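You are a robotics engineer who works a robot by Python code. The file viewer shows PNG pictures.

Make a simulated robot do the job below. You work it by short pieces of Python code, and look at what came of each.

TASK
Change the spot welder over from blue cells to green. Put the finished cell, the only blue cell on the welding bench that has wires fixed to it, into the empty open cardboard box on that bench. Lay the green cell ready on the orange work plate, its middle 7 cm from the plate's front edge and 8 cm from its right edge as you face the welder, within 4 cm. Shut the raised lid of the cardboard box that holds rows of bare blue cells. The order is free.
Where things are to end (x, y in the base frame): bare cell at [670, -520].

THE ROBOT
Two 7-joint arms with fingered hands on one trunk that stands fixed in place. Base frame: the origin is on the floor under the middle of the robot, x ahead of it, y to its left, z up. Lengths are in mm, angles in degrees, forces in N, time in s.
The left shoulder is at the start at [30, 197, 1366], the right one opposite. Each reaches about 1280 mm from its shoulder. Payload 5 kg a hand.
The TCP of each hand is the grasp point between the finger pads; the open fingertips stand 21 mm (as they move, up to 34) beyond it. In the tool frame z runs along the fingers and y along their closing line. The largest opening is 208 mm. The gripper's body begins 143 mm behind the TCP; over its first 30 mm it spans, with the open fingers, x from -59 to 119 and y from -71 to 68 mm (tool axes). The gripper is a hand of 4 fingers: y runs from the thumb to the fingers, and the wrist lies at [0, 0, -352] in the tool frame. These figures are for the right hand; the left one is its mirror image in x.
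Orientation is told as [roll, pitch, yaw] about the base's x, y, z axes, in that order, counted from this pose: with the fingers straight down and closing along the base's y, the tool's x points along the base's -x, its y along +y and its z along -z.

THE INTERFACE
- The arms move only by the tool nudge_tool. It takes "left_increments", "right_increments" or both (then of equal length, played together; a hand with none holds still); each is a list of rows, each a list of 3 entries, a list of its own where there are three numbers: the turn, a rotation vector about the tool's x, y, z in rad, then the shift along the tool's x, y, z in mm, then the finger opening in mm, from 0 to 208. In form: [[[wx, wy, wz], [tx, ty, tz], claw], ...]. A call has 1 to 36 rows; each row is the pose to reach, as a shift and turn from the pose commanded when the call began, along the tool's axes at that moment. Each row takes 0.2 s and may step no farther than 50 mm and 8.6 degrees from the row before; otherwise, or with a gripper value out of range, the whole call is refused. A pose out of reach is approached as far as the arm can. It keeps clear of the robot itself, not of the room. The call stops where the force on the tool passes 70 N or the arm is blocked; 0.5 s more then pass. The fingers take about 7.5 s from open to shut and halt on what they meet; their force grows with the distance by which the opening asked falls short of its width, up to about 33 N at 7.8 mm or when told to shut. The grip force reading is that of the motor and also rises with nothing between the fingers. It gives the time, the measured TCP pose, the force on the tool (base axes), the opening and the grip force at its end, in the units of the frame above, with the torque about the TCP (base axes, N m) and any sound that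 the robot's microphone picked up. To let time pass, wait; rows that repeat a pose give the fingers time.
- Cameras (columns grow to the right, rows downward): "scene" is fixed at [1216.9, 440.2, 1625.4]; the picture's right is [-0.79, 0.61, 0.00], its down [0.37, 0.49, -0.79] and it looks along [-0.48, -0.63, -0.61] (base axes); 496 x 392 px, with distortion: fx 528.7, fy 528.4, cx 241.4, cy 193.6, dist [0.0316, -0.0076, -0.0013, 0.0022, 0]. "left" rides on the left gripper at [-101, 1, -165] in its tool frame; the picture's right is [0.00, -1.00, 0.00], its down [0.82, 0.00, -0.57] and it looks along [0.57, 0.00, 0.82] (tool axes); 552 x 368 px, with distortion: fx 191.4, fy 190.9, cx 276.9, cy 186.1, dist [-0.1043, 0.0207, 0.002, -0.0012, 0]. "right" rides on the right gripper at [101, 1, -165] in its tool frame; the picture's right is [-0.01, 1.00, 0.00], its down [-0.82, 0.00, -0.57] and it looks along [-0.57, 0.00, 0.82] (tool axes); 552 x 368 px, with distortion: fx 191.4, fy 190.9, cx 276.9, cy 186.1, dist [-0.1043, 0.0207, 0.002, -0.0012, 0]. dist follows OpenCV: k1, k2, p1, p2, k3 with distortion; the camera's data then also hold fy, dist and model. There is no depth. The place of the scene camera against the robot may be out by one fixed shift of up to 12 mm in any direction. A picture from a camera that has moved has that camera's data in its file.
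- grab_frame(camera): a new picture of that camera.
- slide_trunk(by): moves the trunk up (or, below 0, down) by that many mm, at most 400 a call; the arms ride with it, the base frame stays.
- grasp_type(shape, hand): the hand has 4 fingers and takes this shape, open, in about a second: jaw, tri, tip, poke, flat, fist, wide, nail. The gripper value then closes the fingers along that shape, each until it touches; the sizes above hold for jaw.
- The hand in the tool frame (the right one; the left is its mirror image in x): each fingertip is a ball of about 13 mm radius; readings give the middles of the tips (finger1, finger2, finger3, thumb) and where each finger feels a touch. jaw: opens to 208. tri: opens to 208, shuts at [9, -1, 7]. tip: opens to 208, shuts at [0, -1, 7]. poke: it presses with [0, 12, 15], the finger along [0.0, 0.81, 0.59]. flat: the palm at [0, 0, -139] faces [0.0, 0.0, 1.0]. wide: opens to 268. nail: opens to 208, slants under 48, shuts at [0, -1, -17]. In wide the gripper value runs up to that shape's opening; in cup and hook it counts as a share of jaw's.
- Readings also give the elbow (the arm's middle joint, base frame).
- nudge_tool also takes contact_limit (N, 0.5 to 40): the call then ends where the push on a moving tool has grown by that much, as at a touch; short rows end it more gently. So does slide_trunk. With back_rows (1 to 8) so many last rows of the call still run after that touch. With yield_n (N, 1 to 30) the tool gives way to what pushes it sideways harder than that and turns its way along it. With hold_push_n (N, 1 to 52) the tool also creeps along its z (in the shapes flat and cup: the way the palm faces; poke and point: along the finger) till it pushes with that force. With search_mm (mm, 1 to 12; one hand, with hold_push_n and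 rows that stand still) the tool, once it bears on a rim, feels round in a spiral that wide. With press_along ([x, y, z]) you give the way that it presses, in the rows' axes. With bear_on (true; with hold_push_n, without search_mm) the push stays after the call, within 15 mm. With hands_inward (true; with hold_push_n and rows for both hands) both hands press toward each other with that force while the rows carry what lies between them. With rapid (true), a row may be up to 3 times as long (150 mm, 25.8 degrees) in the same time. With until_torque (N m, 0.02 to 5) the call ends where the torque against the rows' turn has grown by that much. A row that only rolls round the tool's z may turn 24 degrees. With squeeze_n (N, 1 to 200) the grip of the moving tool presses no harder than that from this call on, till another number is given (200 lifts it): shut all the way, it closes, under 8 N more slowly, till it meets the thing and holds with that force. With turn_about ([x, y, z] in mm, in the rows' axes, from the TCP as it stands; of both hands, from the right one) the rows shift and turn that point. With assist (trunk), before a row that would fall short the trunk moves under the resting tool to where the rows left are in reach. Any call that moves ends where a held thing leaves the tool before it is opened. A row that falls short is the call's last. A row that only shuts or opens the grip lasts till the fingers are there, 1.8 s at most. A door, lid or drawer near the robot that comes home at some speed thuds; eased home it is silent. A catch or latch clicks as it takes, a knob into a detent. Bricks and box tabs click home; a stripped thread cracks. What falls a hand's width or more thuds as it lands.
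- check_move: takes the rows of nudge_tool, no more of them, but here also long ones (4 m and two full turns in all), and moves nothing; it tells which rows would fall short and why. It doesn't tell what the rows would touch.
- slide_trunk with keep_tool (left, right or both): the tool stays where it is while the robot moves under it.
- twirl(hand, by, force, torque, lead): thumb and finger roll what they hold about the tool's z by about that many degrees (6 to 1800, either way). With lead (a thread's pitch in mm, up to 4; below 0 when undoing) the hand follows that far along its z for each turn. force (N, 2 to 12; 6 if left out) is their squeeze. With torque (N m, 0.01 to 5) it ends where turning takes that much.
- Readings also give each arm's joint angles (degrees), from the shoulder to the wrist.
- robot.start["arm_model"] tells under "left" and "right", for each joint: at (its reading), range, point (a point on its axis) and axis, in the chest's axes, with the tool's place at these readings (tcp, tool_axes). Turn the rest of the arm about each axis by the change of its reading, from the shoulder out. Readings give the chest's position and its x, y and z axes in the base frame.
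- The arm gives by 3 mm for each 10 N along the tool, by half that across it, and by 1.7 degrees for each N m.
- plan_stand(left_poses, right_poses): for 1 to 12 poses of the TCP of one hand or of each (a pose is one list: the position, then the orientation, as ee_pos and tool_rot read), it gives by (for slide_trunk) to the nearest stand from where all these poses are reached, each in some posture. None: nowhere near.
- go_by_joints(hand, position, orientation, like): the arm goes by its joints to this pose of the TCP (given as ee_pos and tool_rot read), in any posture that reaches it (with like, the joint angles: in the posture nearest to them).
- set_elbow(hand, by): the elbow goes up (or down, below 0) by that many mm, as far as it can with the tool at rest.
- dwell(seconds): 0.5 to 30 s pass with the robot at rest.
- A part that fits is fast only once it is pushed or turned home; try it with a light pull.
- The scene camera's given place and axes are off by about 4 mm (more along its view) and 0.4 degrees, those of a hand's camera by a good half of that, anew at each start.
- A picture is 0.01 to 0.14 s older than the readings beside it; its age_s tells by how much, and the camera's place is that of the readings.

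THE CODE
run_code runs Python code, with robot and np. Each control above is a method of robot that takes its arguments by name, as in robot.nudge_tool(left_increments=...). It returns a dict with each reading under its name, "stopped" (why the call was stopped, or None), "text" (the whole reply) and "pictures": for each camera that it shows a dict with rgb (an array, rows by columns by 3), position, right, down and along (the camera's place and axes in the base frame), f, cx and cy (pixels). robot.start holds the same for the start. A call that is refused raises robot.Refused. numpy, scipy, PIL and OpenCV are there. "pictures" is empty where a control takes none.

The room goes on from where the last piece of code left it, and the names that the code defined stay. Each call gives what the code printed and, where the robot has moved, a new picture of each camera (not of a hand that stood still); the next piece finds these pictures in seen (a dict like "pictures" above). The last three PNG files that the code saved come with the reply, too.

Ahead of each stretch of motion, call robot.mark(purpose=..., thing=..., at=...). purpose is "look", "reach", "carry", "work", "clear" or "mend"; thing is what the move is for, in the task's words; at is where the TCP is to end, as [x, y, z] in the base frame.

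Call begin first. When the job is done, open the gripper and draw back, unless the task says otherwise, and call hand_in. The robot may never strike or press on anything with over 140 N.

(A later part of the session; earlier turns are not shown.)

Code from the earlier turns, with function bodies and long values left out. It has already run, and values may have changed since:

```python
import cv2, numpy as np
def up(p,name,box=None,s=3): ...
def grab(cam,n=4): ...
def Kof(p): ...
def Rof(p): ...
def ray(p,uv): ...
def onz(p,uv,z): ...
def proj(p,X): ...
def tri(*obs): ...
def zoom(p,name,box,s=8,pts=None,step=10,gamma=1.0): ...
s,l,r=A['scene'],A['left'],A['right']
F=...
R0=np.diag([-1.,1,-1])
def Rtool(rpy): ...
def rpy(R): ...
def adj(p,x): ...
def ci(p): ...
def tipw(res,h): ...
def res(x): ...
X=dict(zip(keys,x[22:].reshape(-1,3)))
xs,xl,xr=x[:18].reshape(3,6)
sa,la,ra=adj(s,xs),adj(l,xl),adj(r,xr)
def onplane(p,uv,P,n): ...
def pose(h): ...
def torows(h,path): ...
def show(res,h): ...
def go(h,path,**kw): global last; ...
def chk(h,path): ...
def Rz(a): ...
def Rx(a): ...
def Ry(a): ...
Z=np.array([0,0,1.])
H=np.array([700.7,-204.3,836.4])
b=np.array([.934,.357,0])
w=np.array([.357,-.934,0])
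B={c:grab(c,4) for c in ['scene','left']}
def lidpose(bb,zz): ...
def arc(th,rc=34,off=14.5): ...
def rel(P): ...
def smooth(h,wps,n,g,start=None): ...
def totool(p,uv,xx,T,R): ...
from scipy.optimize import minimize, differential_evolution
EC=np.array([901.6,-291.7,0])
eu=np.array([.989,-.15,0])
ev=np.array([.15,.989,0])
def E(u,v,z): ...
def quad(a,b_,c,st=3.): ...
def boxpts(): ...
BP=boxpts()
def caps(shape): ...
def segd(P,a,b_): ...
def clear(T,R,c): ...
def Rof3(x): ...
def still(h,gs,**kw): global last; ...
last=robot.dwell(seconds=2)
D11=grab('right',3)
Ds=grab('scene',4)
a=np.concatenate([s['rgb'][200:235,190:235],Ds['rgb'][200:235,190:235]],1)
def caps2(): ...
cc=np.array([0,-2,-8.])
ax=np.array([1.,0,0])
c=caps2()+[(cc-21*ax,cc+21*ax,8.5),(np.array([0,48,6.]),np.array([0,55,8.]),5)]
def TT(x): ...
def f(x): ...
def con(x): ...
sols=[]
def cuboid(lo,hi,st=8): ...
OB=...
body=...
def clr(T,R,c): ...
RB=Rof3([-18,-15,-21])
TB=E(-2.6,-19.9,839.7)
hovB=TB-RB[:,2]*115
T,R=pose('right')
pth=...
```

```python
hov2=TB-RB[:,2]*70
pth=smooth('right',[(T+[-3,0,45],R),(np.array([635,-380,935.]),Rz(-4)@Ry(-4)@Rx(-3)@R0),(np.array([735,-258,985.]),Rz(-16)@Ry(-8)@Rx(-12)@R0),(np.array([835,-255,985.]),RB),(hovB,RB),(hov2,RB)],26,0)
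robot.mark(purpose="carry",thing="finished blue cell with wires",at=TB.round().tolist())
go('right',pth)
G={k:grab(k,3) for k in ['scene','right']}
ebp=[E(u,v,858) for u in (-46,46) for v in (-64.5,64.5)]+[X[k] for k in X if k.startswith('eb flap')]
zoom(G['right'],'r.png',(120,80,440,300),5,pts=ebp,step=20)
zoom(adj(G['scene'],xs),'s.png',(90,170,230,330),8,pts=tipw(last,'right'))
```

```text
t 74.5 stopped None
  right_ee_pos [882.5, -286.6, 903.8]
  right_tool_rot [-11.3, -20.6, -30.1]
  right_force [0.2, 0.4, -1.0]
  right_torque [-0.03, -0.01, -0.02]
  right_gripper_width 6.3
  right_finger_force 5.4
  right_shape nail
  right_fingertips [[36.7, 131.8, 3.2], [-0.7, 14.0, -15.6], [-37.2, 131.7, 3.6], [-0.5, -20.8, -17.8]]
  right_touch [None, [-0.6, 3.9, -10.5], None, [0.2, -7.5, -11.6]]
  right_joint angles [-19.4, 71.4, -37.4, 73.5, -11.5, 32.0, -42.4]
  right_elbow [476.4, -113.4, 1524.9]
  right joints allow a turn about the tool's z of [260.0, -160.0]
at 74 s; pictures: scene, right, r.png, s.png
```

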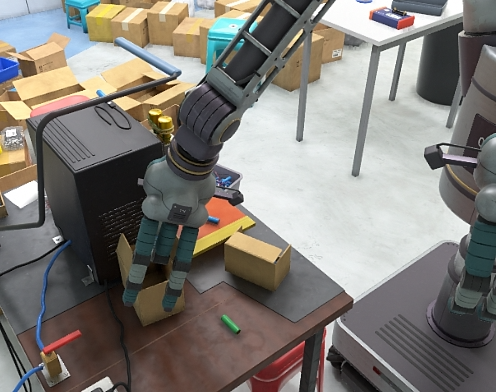

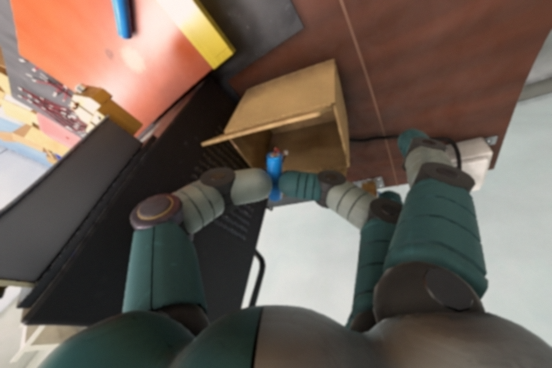

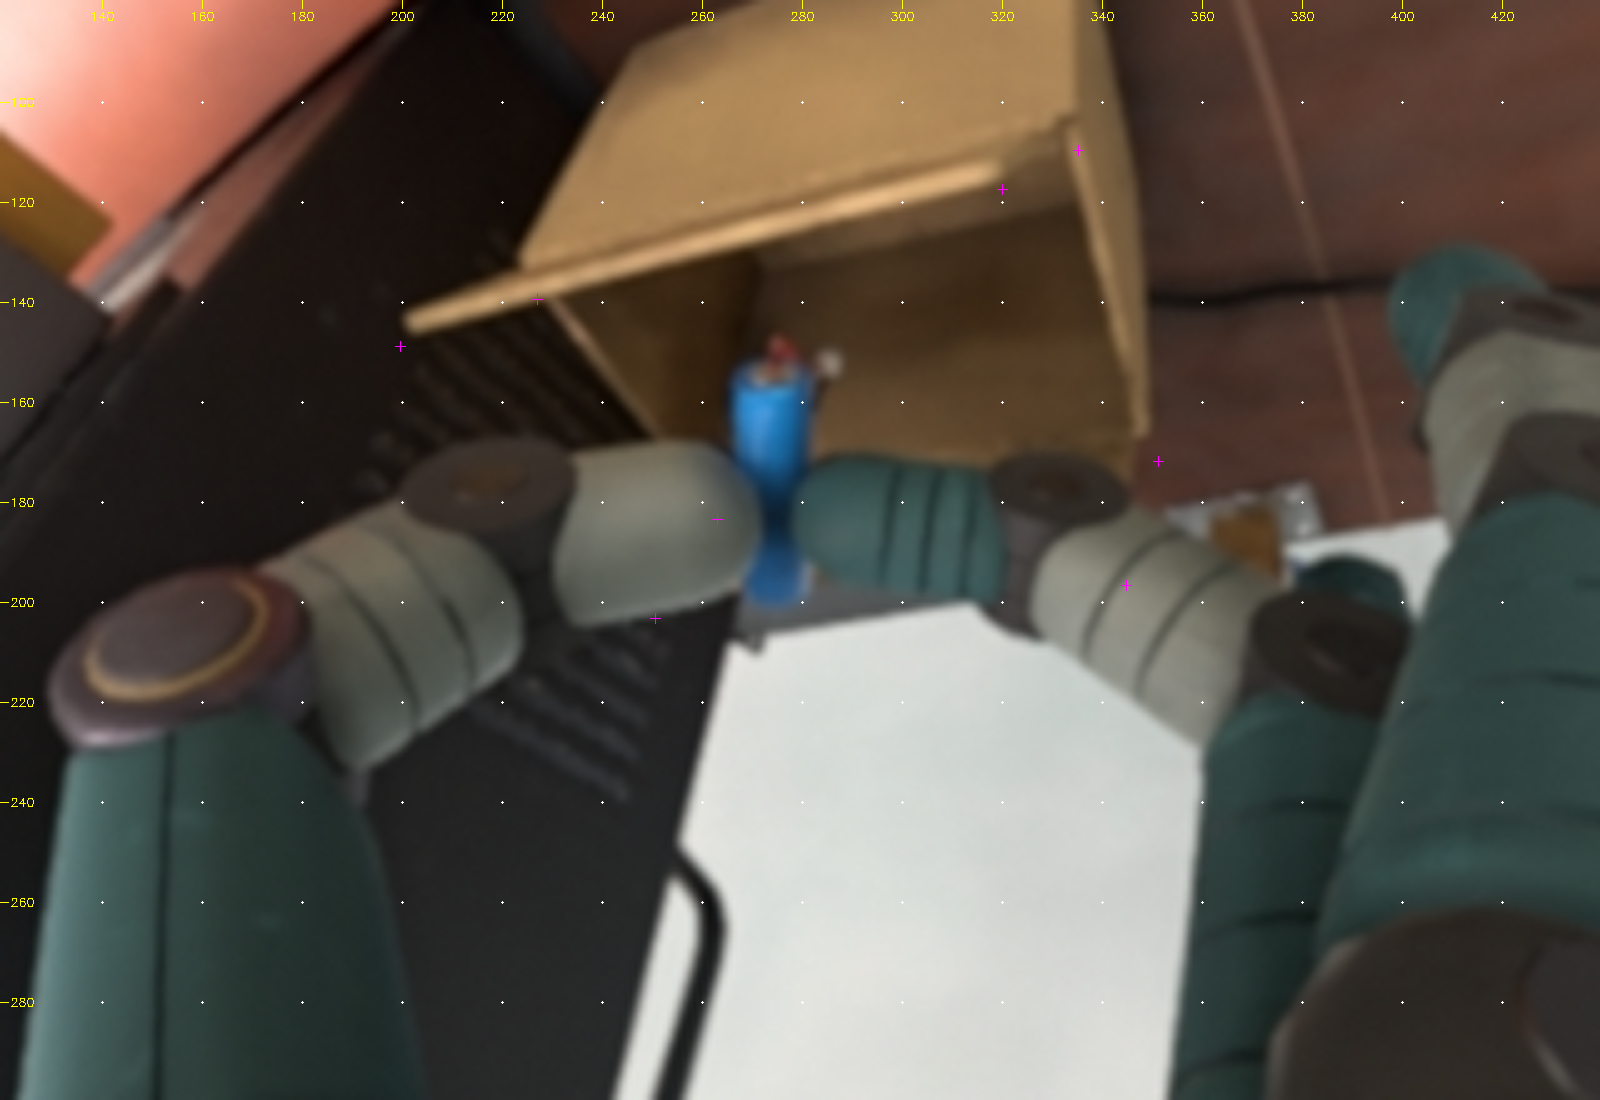

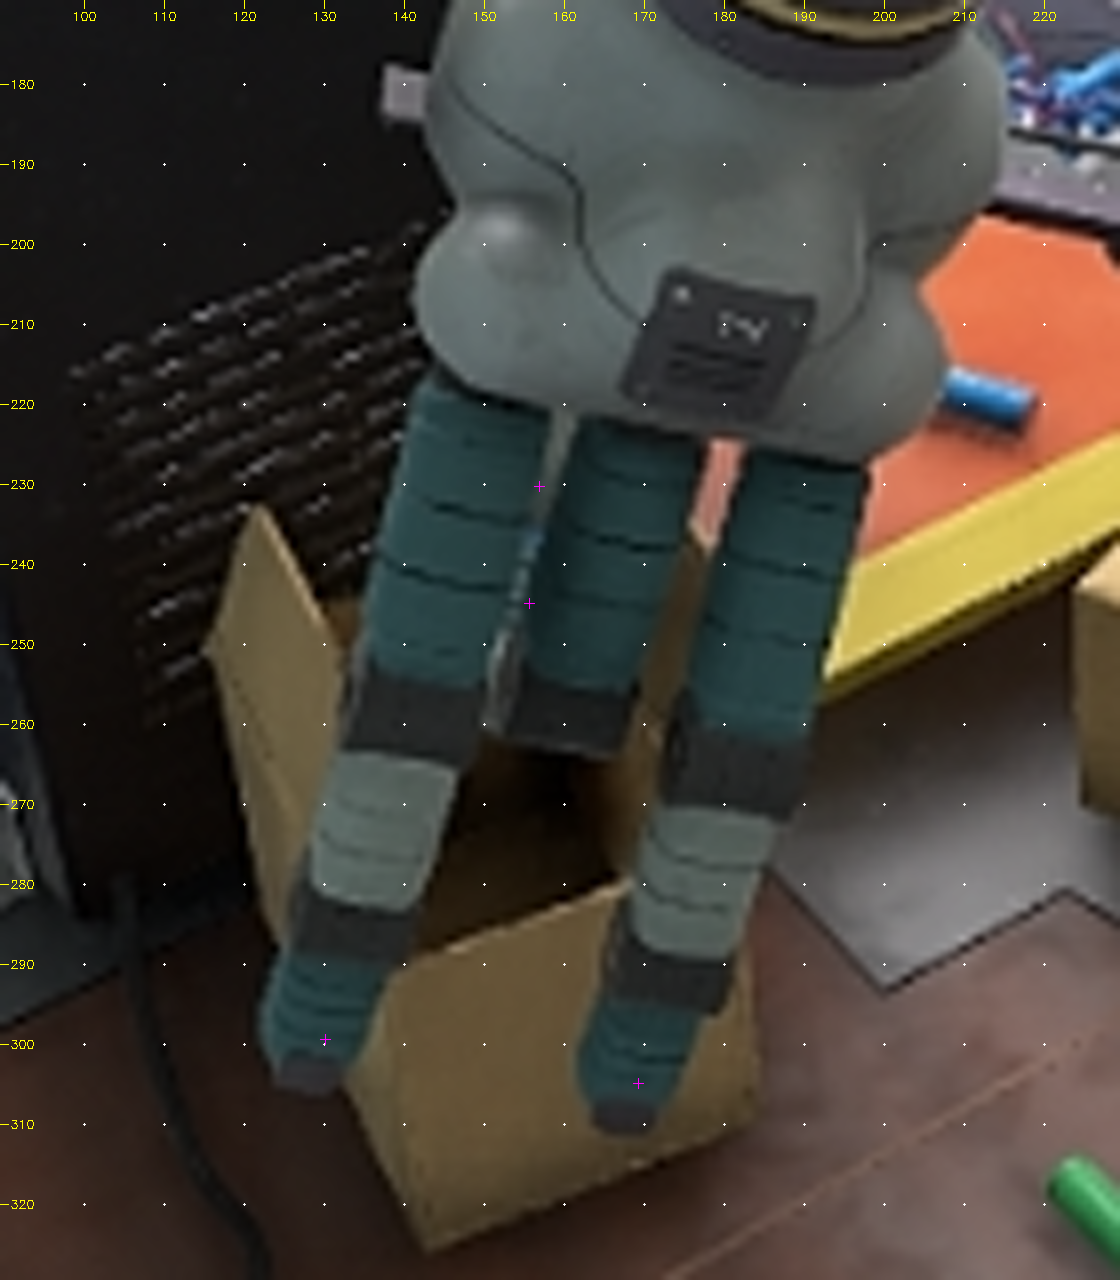

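```python
gr=adj(G['right'],xr*0)
ds=[]
for k,uv in [('eb top FL',(334,103.5)),('eb top BL',(348.8,166.3)),('eb top FR',(223.5,133)),('eb flapF L',(319.3,113.5)),('eb flapF R',(200.5,144)),('eb bot FL',(334,59))]:
    o_=[(adj(q,{0:xs,1:xl,2:xr}[ci(q)]),u) for q,u in F[k]]
    P,e=tri((gr,uv),*o_); print(k,P.round(1),e,(P-X[k]).round(1)); ds.append(P-X[k])
dB=np.mean(ds[:5],0); print(dB)
BP0=BP.copy(); EC0=EC.copy()
BP=BP0+dB; EC=EC0+dB*[1,1,0]; OB['ebox']=(BP,0)
c=caps2()+[(cc-21*ax,cc+21*ax,8.5)]
def con(x):
    T,R=TT(x),Rof3(x); e1=T+R@(cc+27*ax)-EC; e2=T+R@(cc-27*ax)-EC
    return np.r_[clear(T,R,c)-3,(T+R@[0,0,-352])[1]+320,(T+R@[0,-75,-160])[1]+372,(T+R@[0,-100,-73])[1]+377,38-abs(e1@eu),38-abs(e2@eu)]
sols=[]
for x0 in [(-18,-15,-21),(-25,-20,-25),(-10,-10,-20)]:
    o=minimize(f,list(x0)+[-3,-18,850],constraints={'type':'ineq','fun':con},method='SLSQP',bounds=[(-35,0),(-25,0),(-40,0),(-20,20),(-30,10),(825,900)],options={'eps':.05,'maxiter':150})
    T,R=TT(o.x),Rof3(o.x); sols.append(o.x)
    print(o.x.round(1),T.round(),'cell z',(T+R@cc)[2].round(),con(o.x).round())
```

```text
eb top FL [ 864.2 -222.5  853. ] [2.3, 1.7, 1.1] [-1.1 -1.9 -4.7]
eb top BL [ 955.4 -237.9  852.2] [2.6, 2.0, 2.3] [-0.8 -2.6 -5.9]
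eb top FR [ 843.7 -356.4  847.6] [1.9, 1.9, 3.5] [ -3.4  -8.1 -10.3]
eb flapF L [ 841.5 -224.5  896.7] [1.2, 0.7, 0.6] [-0.8 -1.  -2.6]
eb flapF R [ 820.9 -346.2  894.9] [2.2, 2.0, 1.4] [-1.2 -2.6 -4.6]
eb bot FL [ 862.4 -220.6  749.5] [1.0, 0.3, 1.1] [-1.  -0.4 -1.8]
[-1.444 -3.242 -5.644]
[-17.9 -14.9 -20.9  -2.7 -19.7 833.9] [ 894. -314.  834.] cell z 842.0 [  9.   0.   0.   0.  -0.   3.  26.  17.  17.  16.   4.   0.   8. 126.  51.   6.   9.  20.]
[-18.2 -15.5 -20.9  -2.3 -19.8 834. ] [ 895. -314.  834.] cell z 842.0 [  9.  -0.  -0.  -0.  -0.   3.  26.  17.  17.  17.   4.   0.   8. 128.  52.   7.   9.  20.]
[-17.5 -14.2 -20.8  -3.4 -19.3 833.8] [ 894. -314.  834.] cell z 842.0 [  8.  -0.   0.  -0.  -0.   4.  27.  18.  17.  16.   4.   0.   7. 123.  50.   6.   8.  20.]
at 74 s; pictures: none, as the robot has not moved
```

```python
TB2=np.array([894.5,-313.5,834.5])
T,R=pose('right')
pth=[(T+(TB2-T)*t,RB,0) for t in (.1,.25,.4,.55,.68,.78,.86,.92,.96,1)]
go('right',pth,contact_limit=2)
G2={k:grab(k,3) for k in ['scene','right']}
zoom(G2['right'],'r.png',(120,60,440,280),5,step=20)
zoom(adj(G2['scene'],xs),'s.png',(90,190,230,350),8,pts=[X['eb bot FL'],X['eb bot BL']])
```

```text
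t 78.1 stopped None
  right_ee_pos [894.5, -313.8, 834.7]
  right_tool_rot [-11.6, -20.4, -29.5]
  right_force [-0.2, 0.1, 0.2]
  right_torque [-0.07, 0.0, 0.0]
  right_gripper_width 4.8
  right_finger_force 5.5
  right_shape nail
  right_fingertips [[36.7, 131.8, 3.2], [-0.7, 14.0, -15.6], [-37.2, 131.7, 3.6], [-0.5, -19.4, -17.9]]
  right_touch [None, [0.0, 3.5, -10.7], None, [-0.2, -6.0, -11.8]]
  right_joint angles [-13.9, 77.5, -36.1, 67.2, -11.9, 30.3, -42.9]
  right_elbow [496.5, -139.1, 1464.7]
  right joints allow a turn about the tool's z of [260.0, -150.0]
at 78 s; pictures: scene, right, r.png, s.png
```

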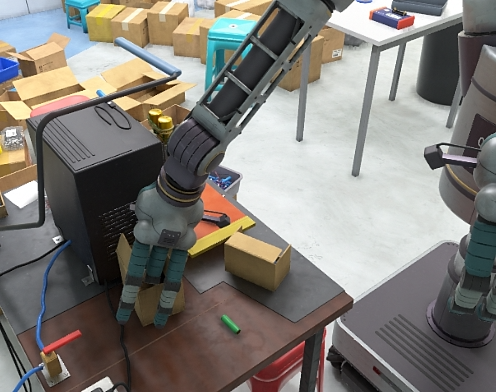

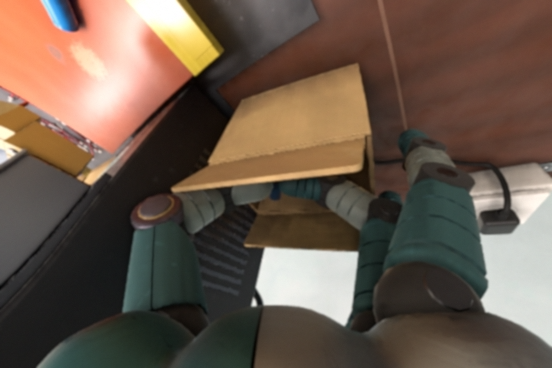

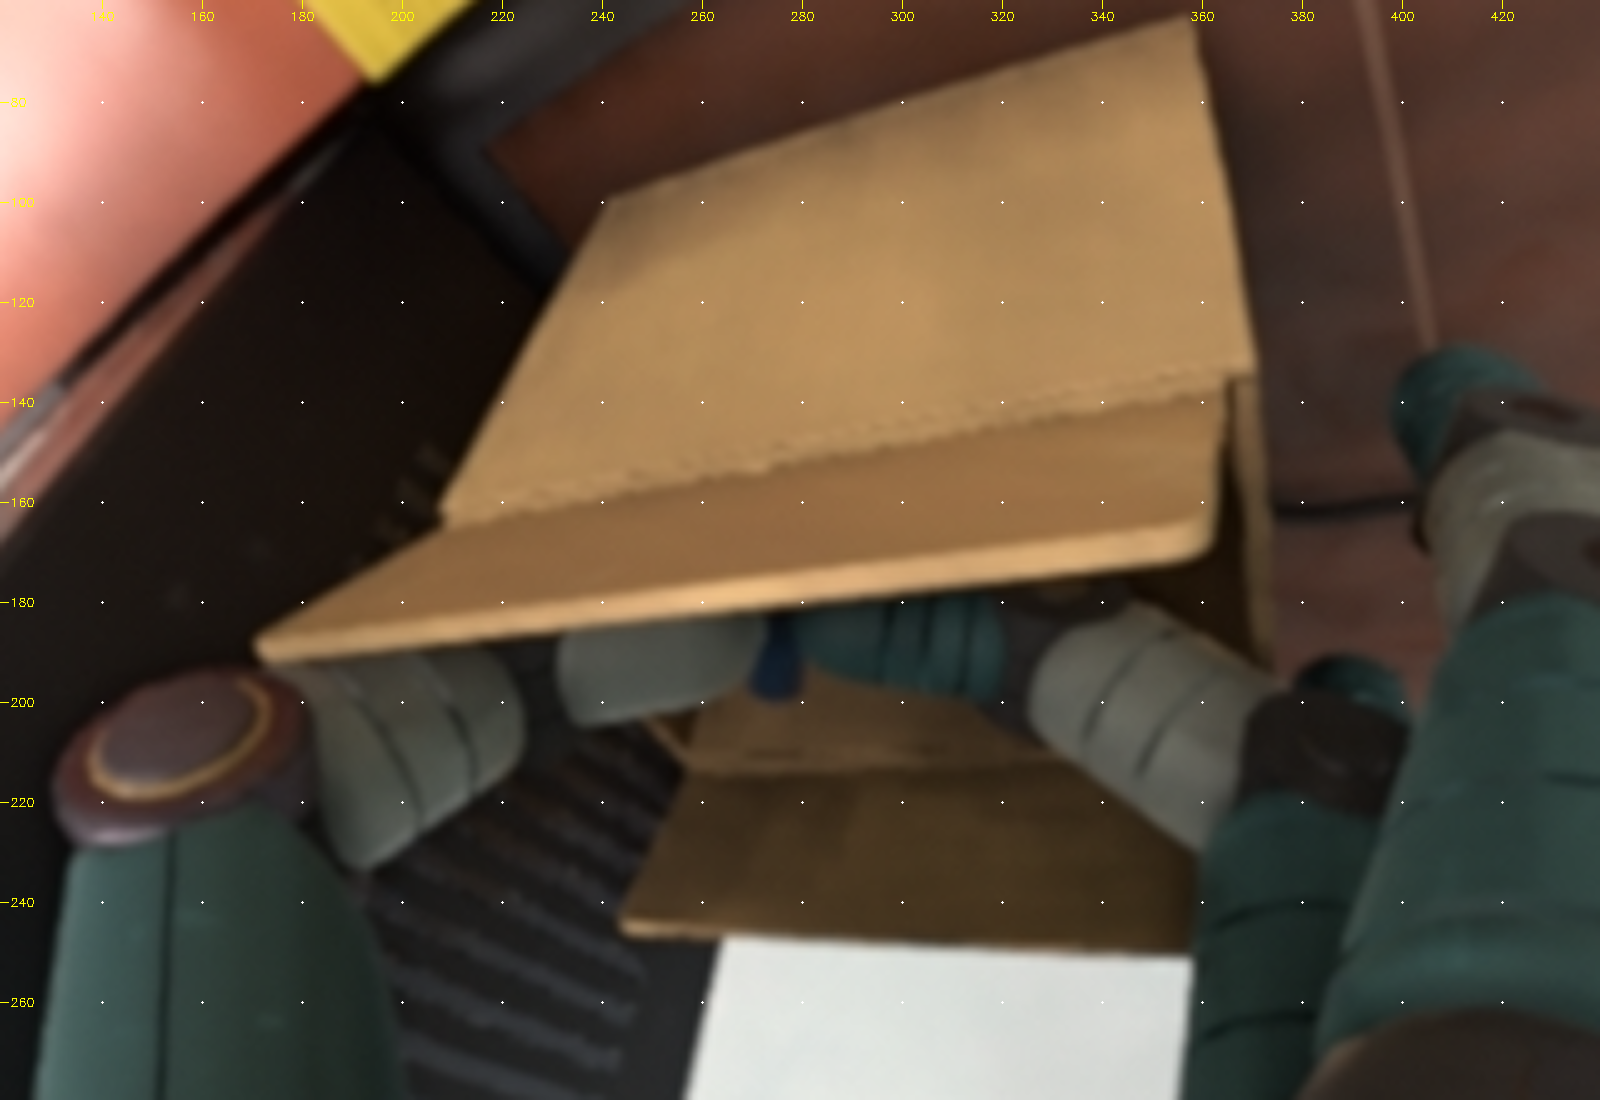

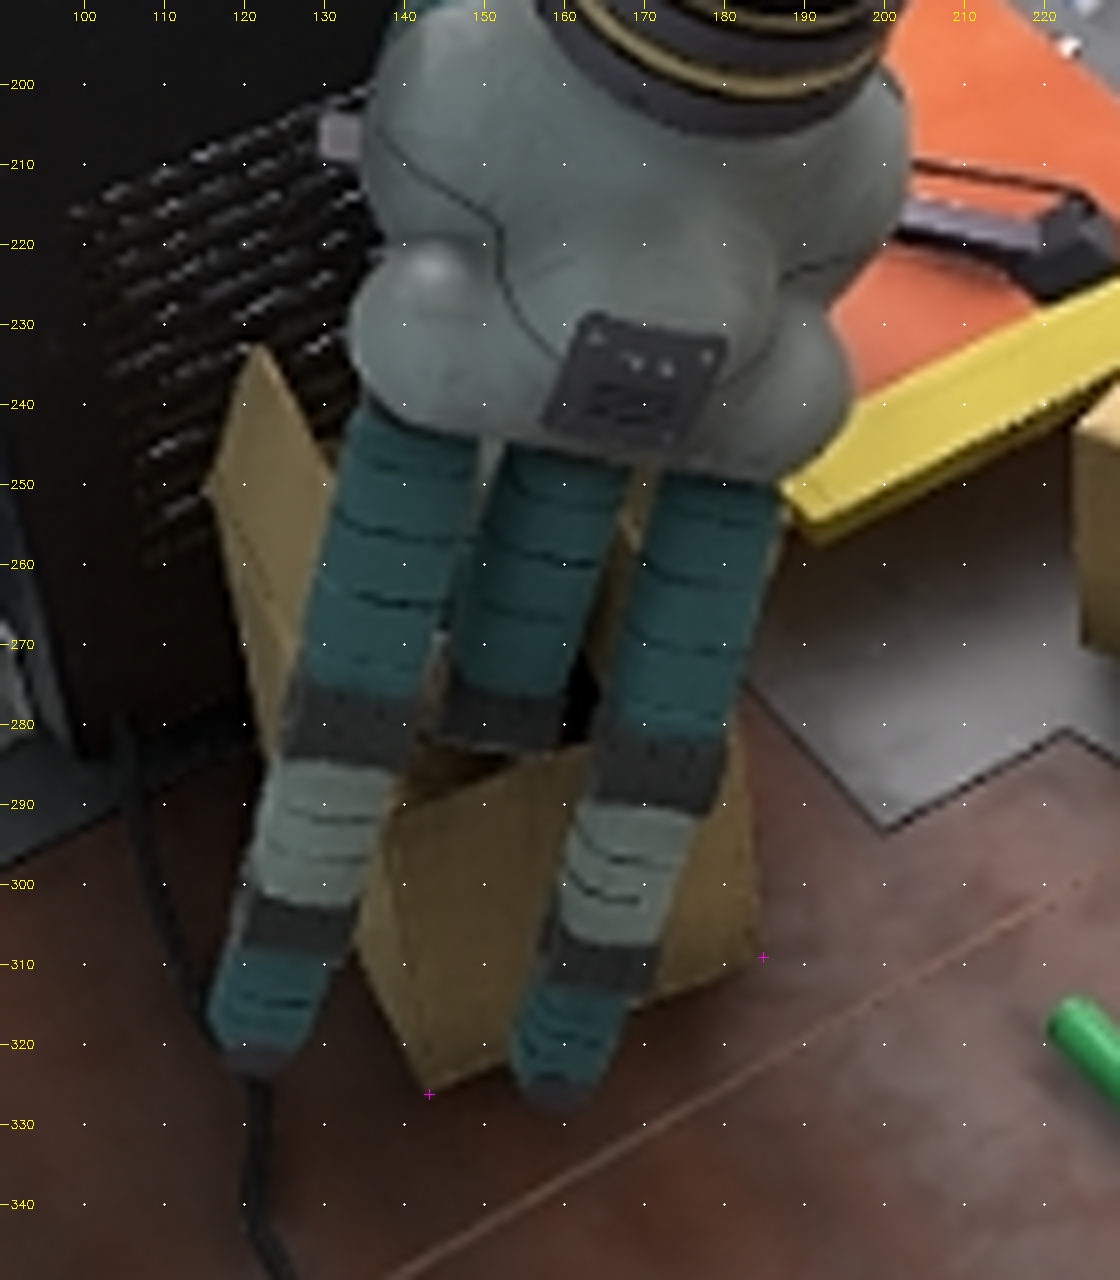

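```python
robot.mark(purpose="clear",thing="finished blue cell with wires",at=(TB2-RB[:,2]*100).round().tolist())
still('right',[14,14])
cN=caps('nail')
RG=Rz(-89.3)@R0
GC=np.array([813.3,-127,757.])
hovG=np.array([814.5,-127,785.])
T,R=pose('right')
pth=smooth('right',[(T-RB[:,2]*50,RB),(T-RB[:,2]*95,RB),(np.array([845,-200,945.]),Rz(-52)@Ry(-12)@Rx(-6)@R0),(np.array([818,-128,885.]),Rz(-82)@Ry(-3)@R0),(hovG+30*Z,RG),(hovG,RG)],22,25)
pth=[(p_,R_,14 if i<4 else 25) for i,(p_,R_,_) in enumerate(pth)]
chk('right',pth)
for p_,R_,_ in pth: print(p_.round(),clr(p_,R_,cN))
print('cord',[onz(sa,uv,755).round() for uv in [(107,295),(122,326),(122,345),(128,370),(128,388)]])
```

```text
t 79.6 stopped None
  right_ee_pos [894.5, -313.7, 835.1]
  right_tool_rot [-11.5, -20.4, -29.6]
  right_force [-0.2, 0.3, -1.0]
  right_mean force [-0.28, 0.25, 0.11]
  right_torque [-0.04, 0.0, 0.0]
  right_gripper_width 13.7
  right_finger_force 0.1
  right_shape nail
  right_fingertips [[36.8, 163.9, -20.0], [0.3, 19.9, -15.7], [-37.8, 163.4, -19.0], [-0.3, -23.0, -18.5]]
  right_joint angles [-14.0, 77.4, -36.1, 67.3, -11.9, 30.2, -42.9]
  right_elbow [496.5, -139.1, 1464.7]
  right joints allow a turn about the tool's z of [260.0, -150.0]
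every row is in reach
right fingertips at the last pose, as now bent (base frame): [[978.0, -89.0, 804.0], [835.0, -127.0, 800.0], [978.0, -163.0, 804.0], [792.0, -127.0, 803.0]]
rows 22 max step 27.0 4.9
[ 894. -312.  839.] {'welder': 7, 'head': 39, 'lamp': 177, 'lamparm': 153, 'cellbox': 112, 'ebox': 2, 'bare': 162}
[ 891. -308.  849.] {'welder': 11, 'head': 40, 'lamp': 179, 'lamparm': 154, 'cellbox': 121, 'ebox': 5, 'bare': 167}
[ 888. -302.  867.] {'welder': 18, 'head': 42, 'lamp': 184, 'lamparm': 144, 'cellbox': 137, 'ebox': 6, 'bare': 174}
[ 883. -293.  892.] {'welder': 27, 'head': 47, 'lamp': 173, 'lamparm': 133, 'cellbox': 143, 'ebox': 14, 'bare': 187}
[ 878. -285.  917.] {'welder': 34, 'head': 52, 'lamp': 164, 'lamparm': 124, 'cellbox': 150, 'ebox': 33, 'bare': 202}
[ 869. -265.  931.] {'welder': 55, 'head': 69, 'lamp': 167, 'lamparm': 134, 'cellbox': 149, 'ebox': 45, 'bare': 211}
[ 862. -247.  938.] {'welder': 75, 'head': 88, 'lamp': 175, 'lamparm': 144, 'cellbox': 145, 'ebox': 48, 'bare': 215}
[ 856. -231.  941.] {'welder': 93, 'head': 105, 'lamp': 182, 'lamparm': 154, 'cellbox': 143, 'ebox': 52, 'bare': 220}
[ 851. -217.  944.] {'welder': 110, 'head': 122, 'lamp': 188, 'lamparm': 163, 'cellbox': 141, 'ebox': 55, 'bare': 224}
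[ 846. -203.  945.] {'welder': 127, 'head': 138, 'lamp': 195, 'lamparm': 173, 'cellbox': 141, 'ebox': 58, 'bare': 229}
[ 841. -188.  944.] {'welder': 145, 'head': 155, 'lamp': 203, 'lamparm': 184, 'cellbox': 139, 'ebox': 62, 'bare': 233}
[ 836. -174.  939.] {'welder': 163, 'head': 173, 'lamp': 212, 'lamparm': 197, 'cellbox': 134, 'ebox': 67, 'bare': 237}
[ 831. -161.  932.] {'welder': 178, 'head': 187, 'lamp': 222, 'lamparm': 210, 'cellbox': 127, 'ebox': 72, 'bare': 240}
[ 827. -148.  922.] {'welder': 187, 'head': 197, 'lamp': 232, 'lamparm': 222, 'cellbox': 118, 'ebox': 78, 'bare': 243}
[ 823. -137.  910.] {'welder': 194, 'head': 205, 'lamp': 242, 'lamparm': 231, 'cellbox': 108, 'ebox': 84, 'bare': 245}
[ 820. -130.  895.] {'welder': 199, 'head': 211, 'lamp': 252, 'lamparm': 238, 'cellbox': 95, 'ebox': 87, 'bare': 245}
[ 817. -128.  873.] {'welder': 194, 'head': 208, 'lamp': 249, 'lamparm': 234, 'cellbox': 80, 'ebox': 81, 'bare': 239}
[ 815. -127.  847.] {'welder': 190, 'head': 204, 'lamp': 239, 'lamparm': 223, 'cellbox': 64, 'ebox': 66, 'bare': 232}
[ 815. -127.  820.] {'welder': 188, 'head': 201, 'lamp': 234, 'lamparm': 218, 'cellbox': 50, 'ebox': 60, 'bare': 226}
[ 814. -127.  800.] {'welder': 188, 'head': 201, 'lamp': 235, 'lamparm': 219, 'cellbox': 37, 'ebox': 61, 'bare': 221}
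[ 814. -127.  789.] {'welder': 188, 'head': 201, 'lamp': 236, 'lamparm': 221, 'cellbox': 31, 'ebox': 58, 'bare': 218}
[ 814. -127.  785.] {'welder': 188, 'head': 201, 'lamp': 237, 'lamparm': 221, 'cellbox': 29, 'ebox': 56, 'bare': 217}
cord [array([ 979., -354.,  755.]), array([ 991., -259.,  755.]), array([1013., -217.,  755.]), array([1030., -159.,  755.]), array([1048., -125.,  755.])]
at 80 s; pictures: scene, right
```

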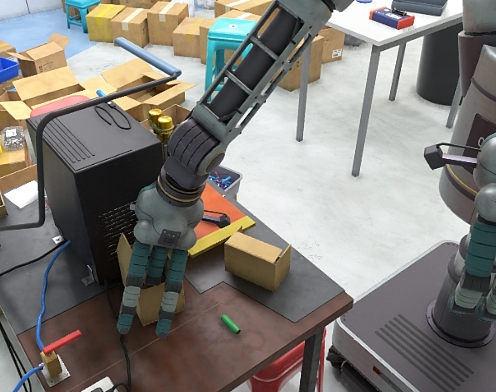

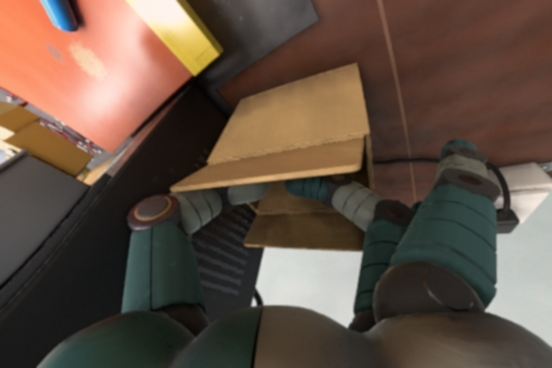

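```python
go('right',pth[:6])
G3=grab('right',3)
robot.mark(purpose="reach",thing="green cell",at=[814,-127,748])
go('right',pth[6:])
G4={k:grab(k,3) for k in ['scene','right']}
zoom(G3,'r0.png',(200,80,360,200),8,step=20,gamma=.7)
zoom(G4['right'],'r.png',(210,115,350,215),9,pts=[GC+[0,-25,0],GC+[0,25,0]]+list(tipw(last,'right')))
```

```text
t 81.5 stopped None
  right_ee_pos [867.4, -264.0, 930.6]
  right_tool_rot [-11.0, -19.5, -32.1]
  right_force [0.0, 0.5, -0.4]
  right_torque [-0.02, 0.03, -0.05]
  right_gripper_width 23.0
  right_finger_force 0.2
  right_shape nail
  right_fingertips [[37.2, 164.2, -19.0], [0.0, 24.9, -14.5], [-36.9, 164.2, -18.9], [-0.1, -28.6, -18.2]]
  right_joint angles [-22.6, 69.1, -38.1, 76.0, -9.9, 34.5, -41.0]
  right_elbow [465.9, -102.2, 1551.0]
  right joints allow a turn about the tool's z of [260.0, -160.0]
t 85.2 stopped None
  right_ee_pos [815.9, -127.3, 786.5]
  right_tool_rot [-0.1, 0.1, -89.8]
  right_force [0.4, -0.8, 0.1]
  right_torque [-0.03, 0.09, -0.01]
  right_gripper_width 23.1
  right_finger_force 0.0
  right_shape nail
  right_fingertips [[37.2, 164.2, -19.0], [0.0, 24.9, -14.5], [-36.9, 164.2, -18.9], [-0.1, -28.6, -18.2]]
  right_joint angles [-15.6, 79.1, -30.9, 66.7, 16.4, 40.1, -5.0]
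  right_elbow [496.1, -114.7, 1456.4]
  right joints allow a turn about the tool's z of [200.0, -200.0]
at 85 s; pictures: scene, right, r0.png, r.png
```

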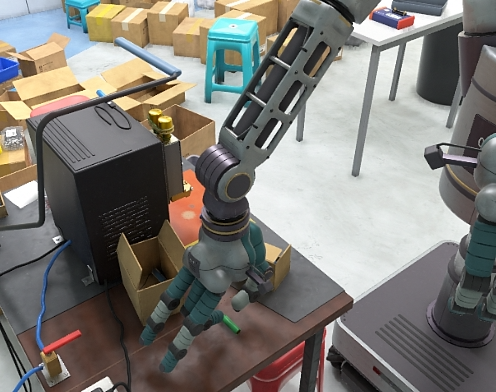

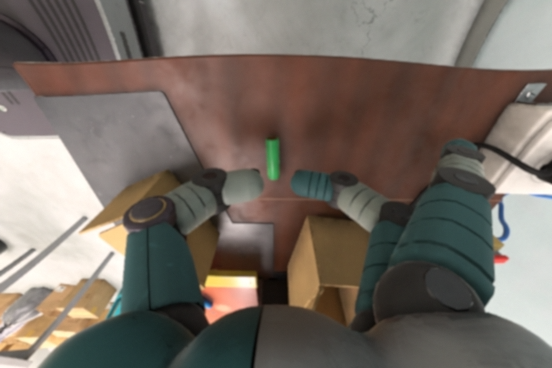

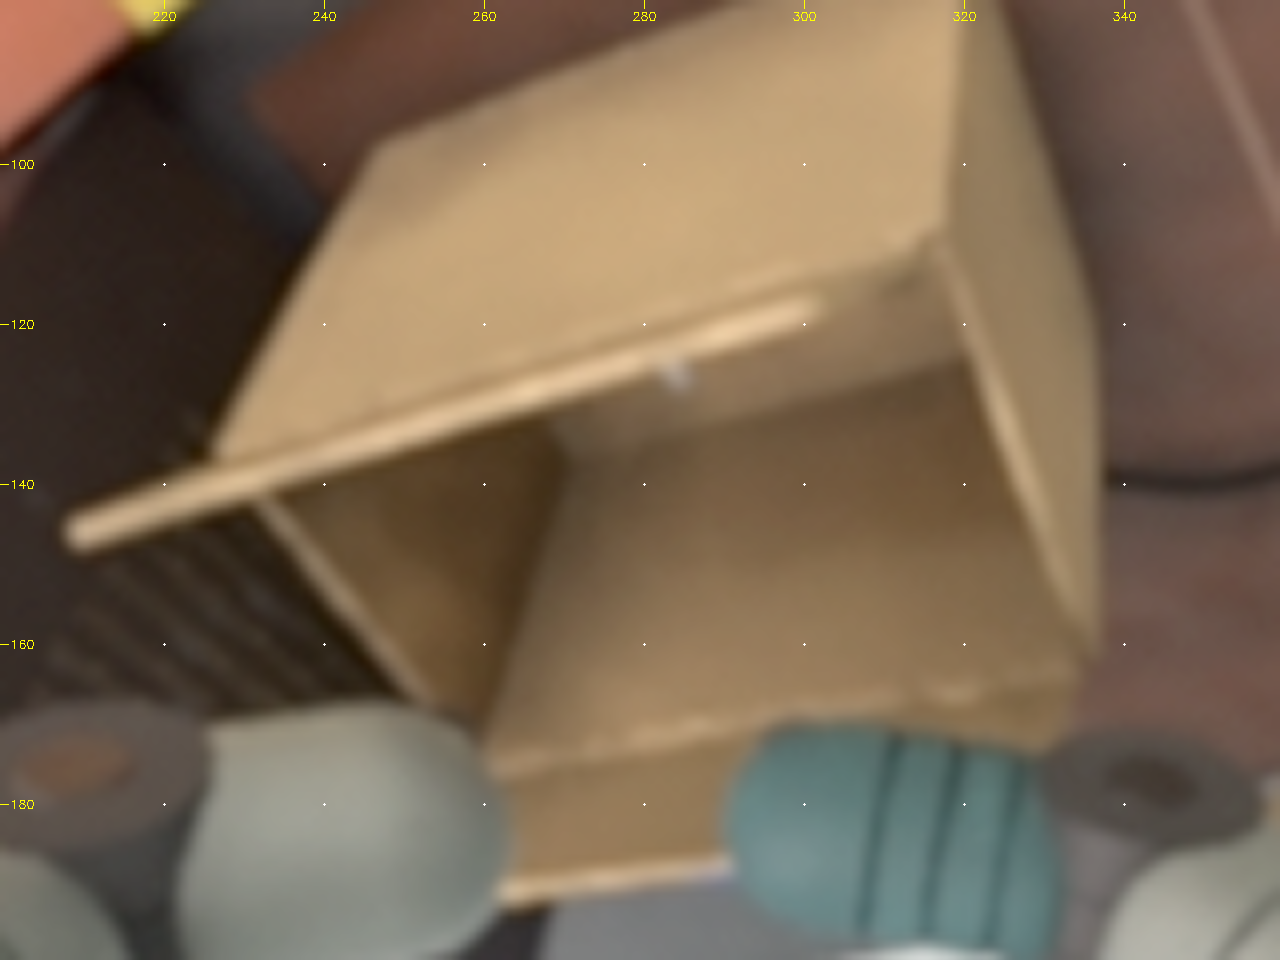

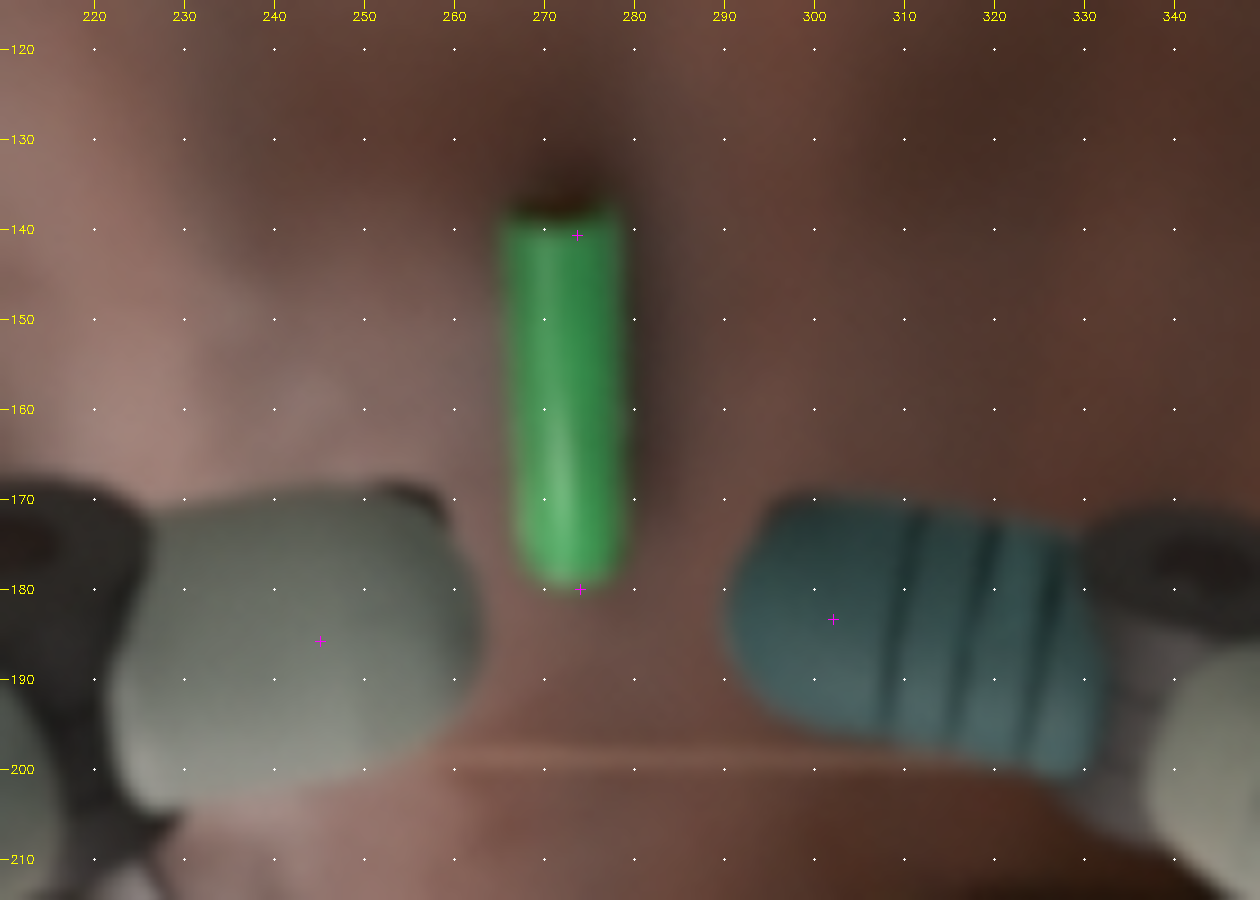

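```python
T,R=pose('right'); p=G4['right']
e1,e2=onz(p,(271.9,137.7),756.5),onz(p,(273,177.8),756.5); m=(e1+e2)/2
print(e1,e2,m,(m-T)@R)
d=(m-T)@R
tg=T+R@[d[0],d[1]+1.3,0]
R1=Rz(.7)@R
go('right',[(T+(tg-T)*min(1,z/16)-z*Z,R1,25) for z in (4,9,14,19,24,29,33,36,38,39.5,41,42.5,44)],contact_limit=2.5)
still('right',[25]*3,hold_push_n=4.5)
still('right',[0,0],hold_push_n=4.5,squeeze_n=4)
G5=grab('right',3)
print(tipw(last,'right'))
zoom(G5,'r.png',(210,130,350,230),9)
```

```text
[811.496 -98.825 756.5  ] [ 812.164 -149.218  756.5  ] [ 811.83  -124.021  756.5  ] [ 3.24  -4.007 30.013]
t 88.5 stopped stopped in row 13 (right hand): the force on the tool changed by as much as was asked; the commanded pose now lies on the row's line, as far along as the tool got
  right_ee_pos [814.3, -123.0, 744.6]
  right_tool_rot [-0.2, 0.2, -88.9]
  right_force [0.2, 0.2, -0.3]
  right_torque [-0.01, 0.01, 0.03]
  right_gripper_width 23.4
  right_finger_force 0.1
  right_shape nail
  right_fingertips [[37.2, 164.2, -19.0], [-0.2, 24.8, -16.0], [-36.9, 164.2, -18.9], [-0.1, -28.6, -18.2]]
  right_joint angles [-14.5, 83.2, -31.1, 64.0, 18.2, 38.8, -6.4]
  right_elbow [500.1, -108.5, 1419.8]
  right joints allow a turn about the tool's z of [200.0, -200.0]
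  stopped in row 13 (right hand) the force on the tool changed by as much as was asked; the commanded pose now lies on the row's line, as far along as the tool got
t 89.5 stopped None
  right_ee_pos [814.1, -123.7, 742.3]
  right_tool_rot [-0.2, 0.2, -88.9]
  right_force [-2.3, 0.5, 6.2]
  right_mean force [-0.88, 0.68, 3.56]
  right_torque [-0.04, 0.14, 0.0]
  right_gripper_width 23.9
  right_finger_force 0.1
  right_shape nail
  right_fingertips [[37.2, 164.2, -19.0], [-0.2, 24.8, -16.0], [-36.9, 164.2, -18.9], [-0.1, -28.6, -18.2]]
  right_touch [None, [0.2, 24.0, -2.9], None, [-0.6, -27.5, -3.2]]
  right_joint angles [-14.3, 83.4, -31.1, 63.5, 18.1, 39.1, -6.3]
  right_elbow [501.0, -113.1, 1414.0]
  right joints allow a turn about the tool's z of [200.0, -200.0]
t 91.6 stopped None
  right_ee_pos [817.8, -123.0, 745.4]
  right_tool_rot [1.2, 0.2, -88.9]
  right_force [3.3, -0.9, 6.2]
  right_mean force [1.72, -0.14, 5.11]
  right_torque [0.05, -0.85, 0.0]
  right_gripper_width 7.4
  right_finger_force 4.1
  right_shape nail
  right_fingertips [[37.2, 152.9, -9.5], [0.5, 13.6, -16.1], [-36.5, 153.4, -10.0], [0.1, -24.2, -17.5]]
  right_touch [[36.6, 152.7, 1.1], [0.0, 2.2, -11.2], [-37.1, 152.7, 0.7], [-0.2, -14.1, -9.5]]
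  right_joint angles [-14.6, 82.8, -30.9, 65.1, 18.2, 36.8, -6.6]
  right_elbow [499.6, -112.5, 1419.5]
  right joints allow a turn about the tool's z of [200.0, -200.0]
[[ 969.726  -82.921  758.23 ]
 [ 831.049 -122.303  761.783]
 [ 971.63  -156.599  758.483]
 [ 793.243 -123.431  762.39 ]]
at 92 s; pictures: scene, right, r.png
```

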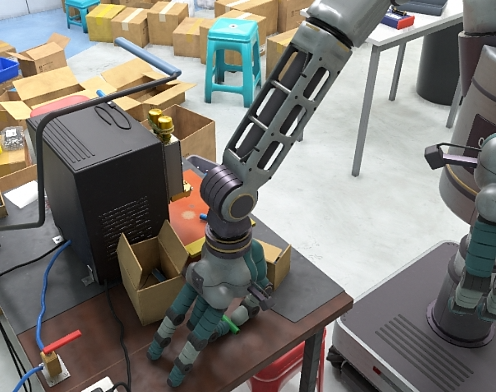

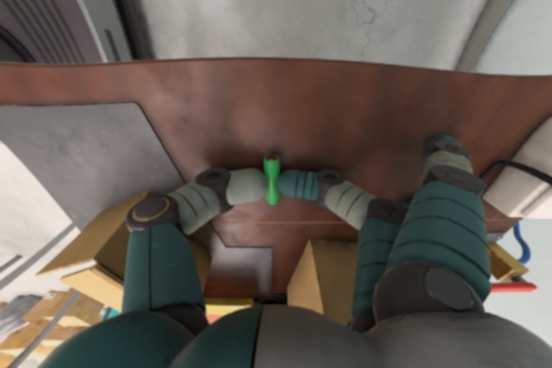

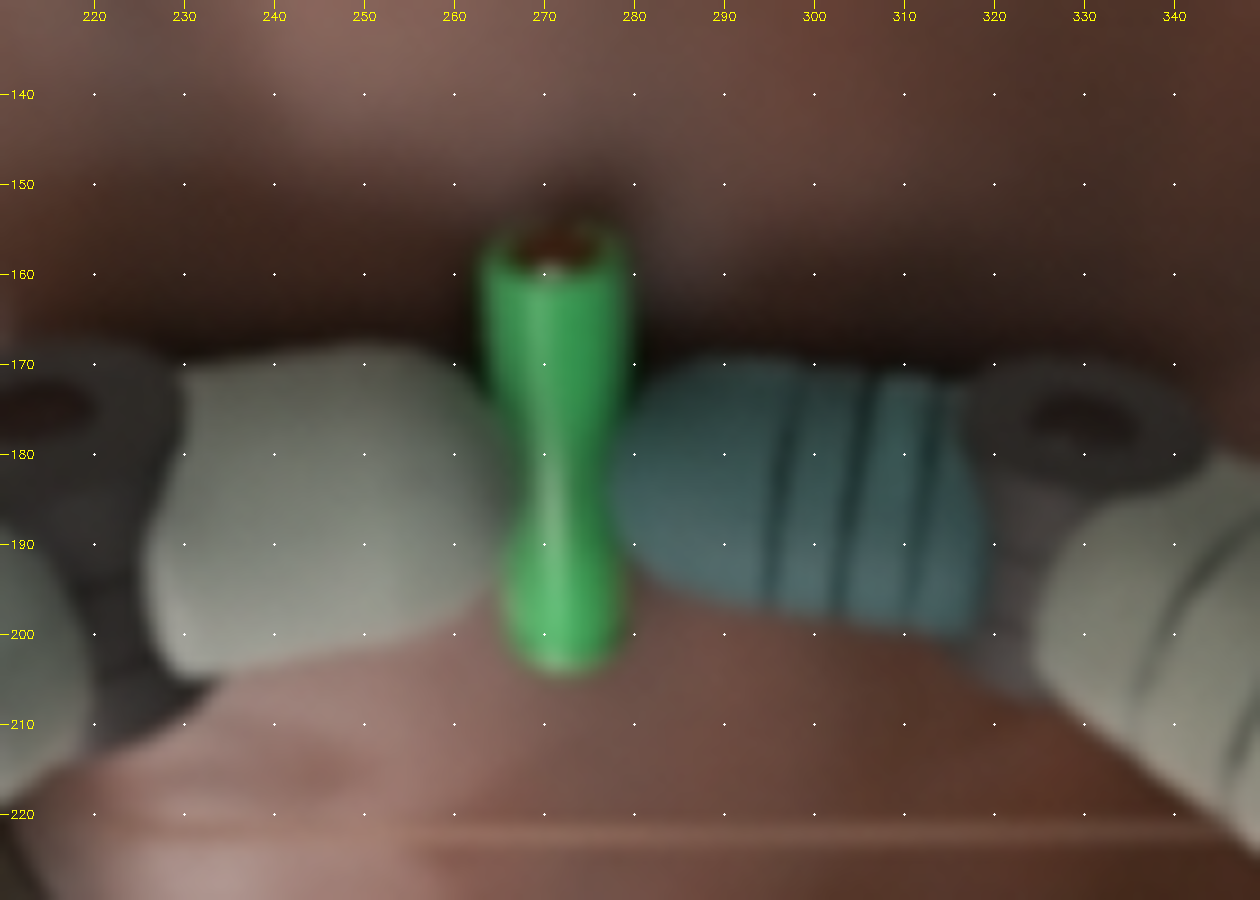

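```python
RP=Rz(30)@Ry(-12)@Rx(6.5)@R0
TP=np.array([670,-519,793.3+7.2])-RP@np.array([0,-3,-8.])
print(TP, 'idle',TP+RP@[-37,132,3],TP+RP@[37,132,3],'thumb nail',TP+RP@[9,-21,-3],'wrist',TP+RP@[0,0,-352])
def carry(start=None):
    T,R=start or pose('right')
    return smooth('right',[(T+[0,0,45],R),(np.array([775,-150,895.]),Rz(-62)@R0),(np.array([660,-300,915.]),Rz(-18)@Ry(-6)@R0),(np.array([632,-440,875.]),Rz(15)@Ry(-10)@Rx(3)@R0),(TP+[-6,2,35],RP),(TP+12*Z,RP)],22,0,start=(T,R))
T,R=pose('right')
pth=carry((T+18*Z,R))
for p_,R_,_ in pth+[(TP,RP,0)]: print(p_.round(),clr(p_,R_,c))
chk('right',pth+[(TP,RP,0)])
robot.mark(purpose="carry",thing="green cell",at=TP.round().tolist())
last=robot.nudge_tool(right_increments=[[[0,0,0],[0,0,-z],0] for z in (4,11,18)]); show(last,'right')
G6=grab('right',1)
zoom(G6,'r.png',(210,130,350,230),9)
```

```text
[ 669.427 -514.843  793.057] idle [ 632.87  -384.117  812.451] [ 570.185 -420.308  797.065] thumb nail [ 672.297 -537.671  791.776] wrist [ 626.378 -585.71  1135.152]
[ 818. -123.  769.] {'welder': 191, 'head': 204, 'lamp': 240, 'lamparm': 227, 'cellbox': 32, 'ebox': 50, 'bare': 218}
[ 818. -123.  787.] {'welder': 191, 'head': 205, 'lamp': 238, 'lamparm': 224, 'cellbox': 35, 'ebox': 57, 'bare': 221}
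[ 817. -123.  816.] {'welder': 191, 'head': 204, 'lamp': 235, 'lamparm': 221, 'cellbox': 50, 'ebox': 63, 'bare': 229}
[ 808. -128.  852.] {'welder': 186, 'head': 199, 'lamp': 229, 'lamparm': 217, 'cellbox': 62, 'ebox': 73, 'bare': 227}
[ 797. -135.  873.] {'welder': 180, 'head': 190, 'lamp': 223, 'lamparm': 214, 'cellbox': 66, 'ebox': 73, 'bare': 221}
[ 785. -143.  888.] {'welder': 169, 'head': 179, 'lamp': 216, 'lamparm': 211, 'cellbox': 71, 'ebox': 72, 'bare': 213}
[ 771. -153.  897.] {'welder': 158, 'head': 165, 'lamp': 205, 'lamparm': 204, 'cellbox': 73, 'ebox': 74, 'bare': 202}
[ 752. -170.  902.] {'welder': 144, 'head': 147, 'lamp': 185, 'lamparm': 191, 'cellbox': 70, 'ebox': 81, 'bare': 185}
[ 730. -194.  907.] {'welder': 130, 'head': 127, 'lamp': 162, 'lamparm': 169, 'cellbox': 66, 'ebox': 82, 'bare': 165}
[ 707. -221.  911.] {'welder': 120, 'head': 107, 'lamp': 139, 'lamparm': 147, 'cellbox': 69, 'ebox': 76, 'bare': 148}
[ 685. -250.  913.] {'welder': 113, 'head': 90, 'lamp': 118, 'lamparm': 127, 'cellbox': 64, 'ebox': 79, 'bare': 135}
[ 668. -280.  915.] {'welder': 110, 'head': 78, 'lamp': 101, 'lamparm': 110, 'cellbox': 54, 'ebox': 91, 'bare': 124}
[ 657. -309.  915.] {'welder': 107, 'head': 68, 'lamp': 87, 'lamparm': 96, 'cellbox': 54, 'ebox': 107, 'bare': 115}
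[ 648. -339.  910.] {'welder': 105, 'head': 64, 'lamp': 77, 'lamparm': 87, 'cellbox': 50, 'ebox': 127, 'bare': 105}
[ 641. -369.  902.] {'welder': 108, 'head': 52, 'lamp': 68, 'lamparm': 80, 'cellbox': 50, 'ebox': 146, 'bare': 98}
[ 635. -401.  891.] {'welder': 114, 'head': 52, 'lamp': 70, 'lamparm': 82, 'cellbox': 44, 'ebox': 164, 'bare': 91}
[ 632. -433.  878.] {'welder': 115, 'head': 55, 'lamp': 77, 'lamparm': 92, 'cellbox': 38, 'ebox': 178, 'bare': 87}
[ 637. -465.  865.] {'welder': 105, 'head': 51, 'lamp': 71, 'lamparm': 103, 'cellbox': 50, 'ebox': 185, 'bare': 77}
[ 651. -497.  848.] {'welder': 85, 'head': 44, 'lamp': 53, 'lamparm': 118, 'cellbox': 73, 'ebox': 188, 'bare': 64}
[ 664. -513.  828.] {'welder': 69, 'head': 45, 'lamp': 38, 'lamparm': 127, 'cellbox': 85, 'ebox': 187, 'bare': 51}
[ 668. -515.  811.] {'welder': 65, 'head': 50, 'lamp': 36, 'lamparm': 128, 'cellbox': 85, 'ebox': 184, 'bare': 38}
[ 669. -515.  805.] {'welder': 63, 'head': 48, 'lamp': 36, 'lamparm': 128, 'cellbox': 85, 'ebox': 183, 'bare': 35}
[ 669. -515.  793.] {'welder': 64, 'head': 46, 'lamp': 40, 'lamparm': 131, 'cellbox': 85, 'ebox': 183, 'bare': 31}
every row is in reach
right fingertips at the last pose, as now bent (base frame): [[556.0, -407.0, 813.0], [659.0, -508.0, 810.0], [619.0, -370.0, 828.0], [678.0, -540.0, 807.0]]
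rows 23 max step 38.6 7.5
t 92.6 stopped None
  right_ee_pos [814.9, -122.9, 759.5]
  right_tool_rot [0.2, 0.1, -88.9]
  right_force [-0.5, 0.5, 0.9]
  right_torque [-0.02, -0.01, -0.02]
  right_gripper_width 4.9
  right_finger_force 3.8
  right_shape nail
  right_fingertips [[37.2, 145.1, -4.1], [-0.5, 11.0, -15.9], [-37.3, 138.3, -0.9], [0.8, -21.7, -18.3]]
  right_touch [None, [-0.8, 1.9, -5.8], None, [-0.5, -11.0, -6.5]]
  right_joint angles [-15.1, 81.5, -31.1, 65.6, 17.9, 38.6, -6.4]
  right_elbow [497.2, -112.6, 1433.7]
  right joints allow a turn about the tool's z of [200.0, -200.0]
at 93 s; pictures: scene, right, r.png
```

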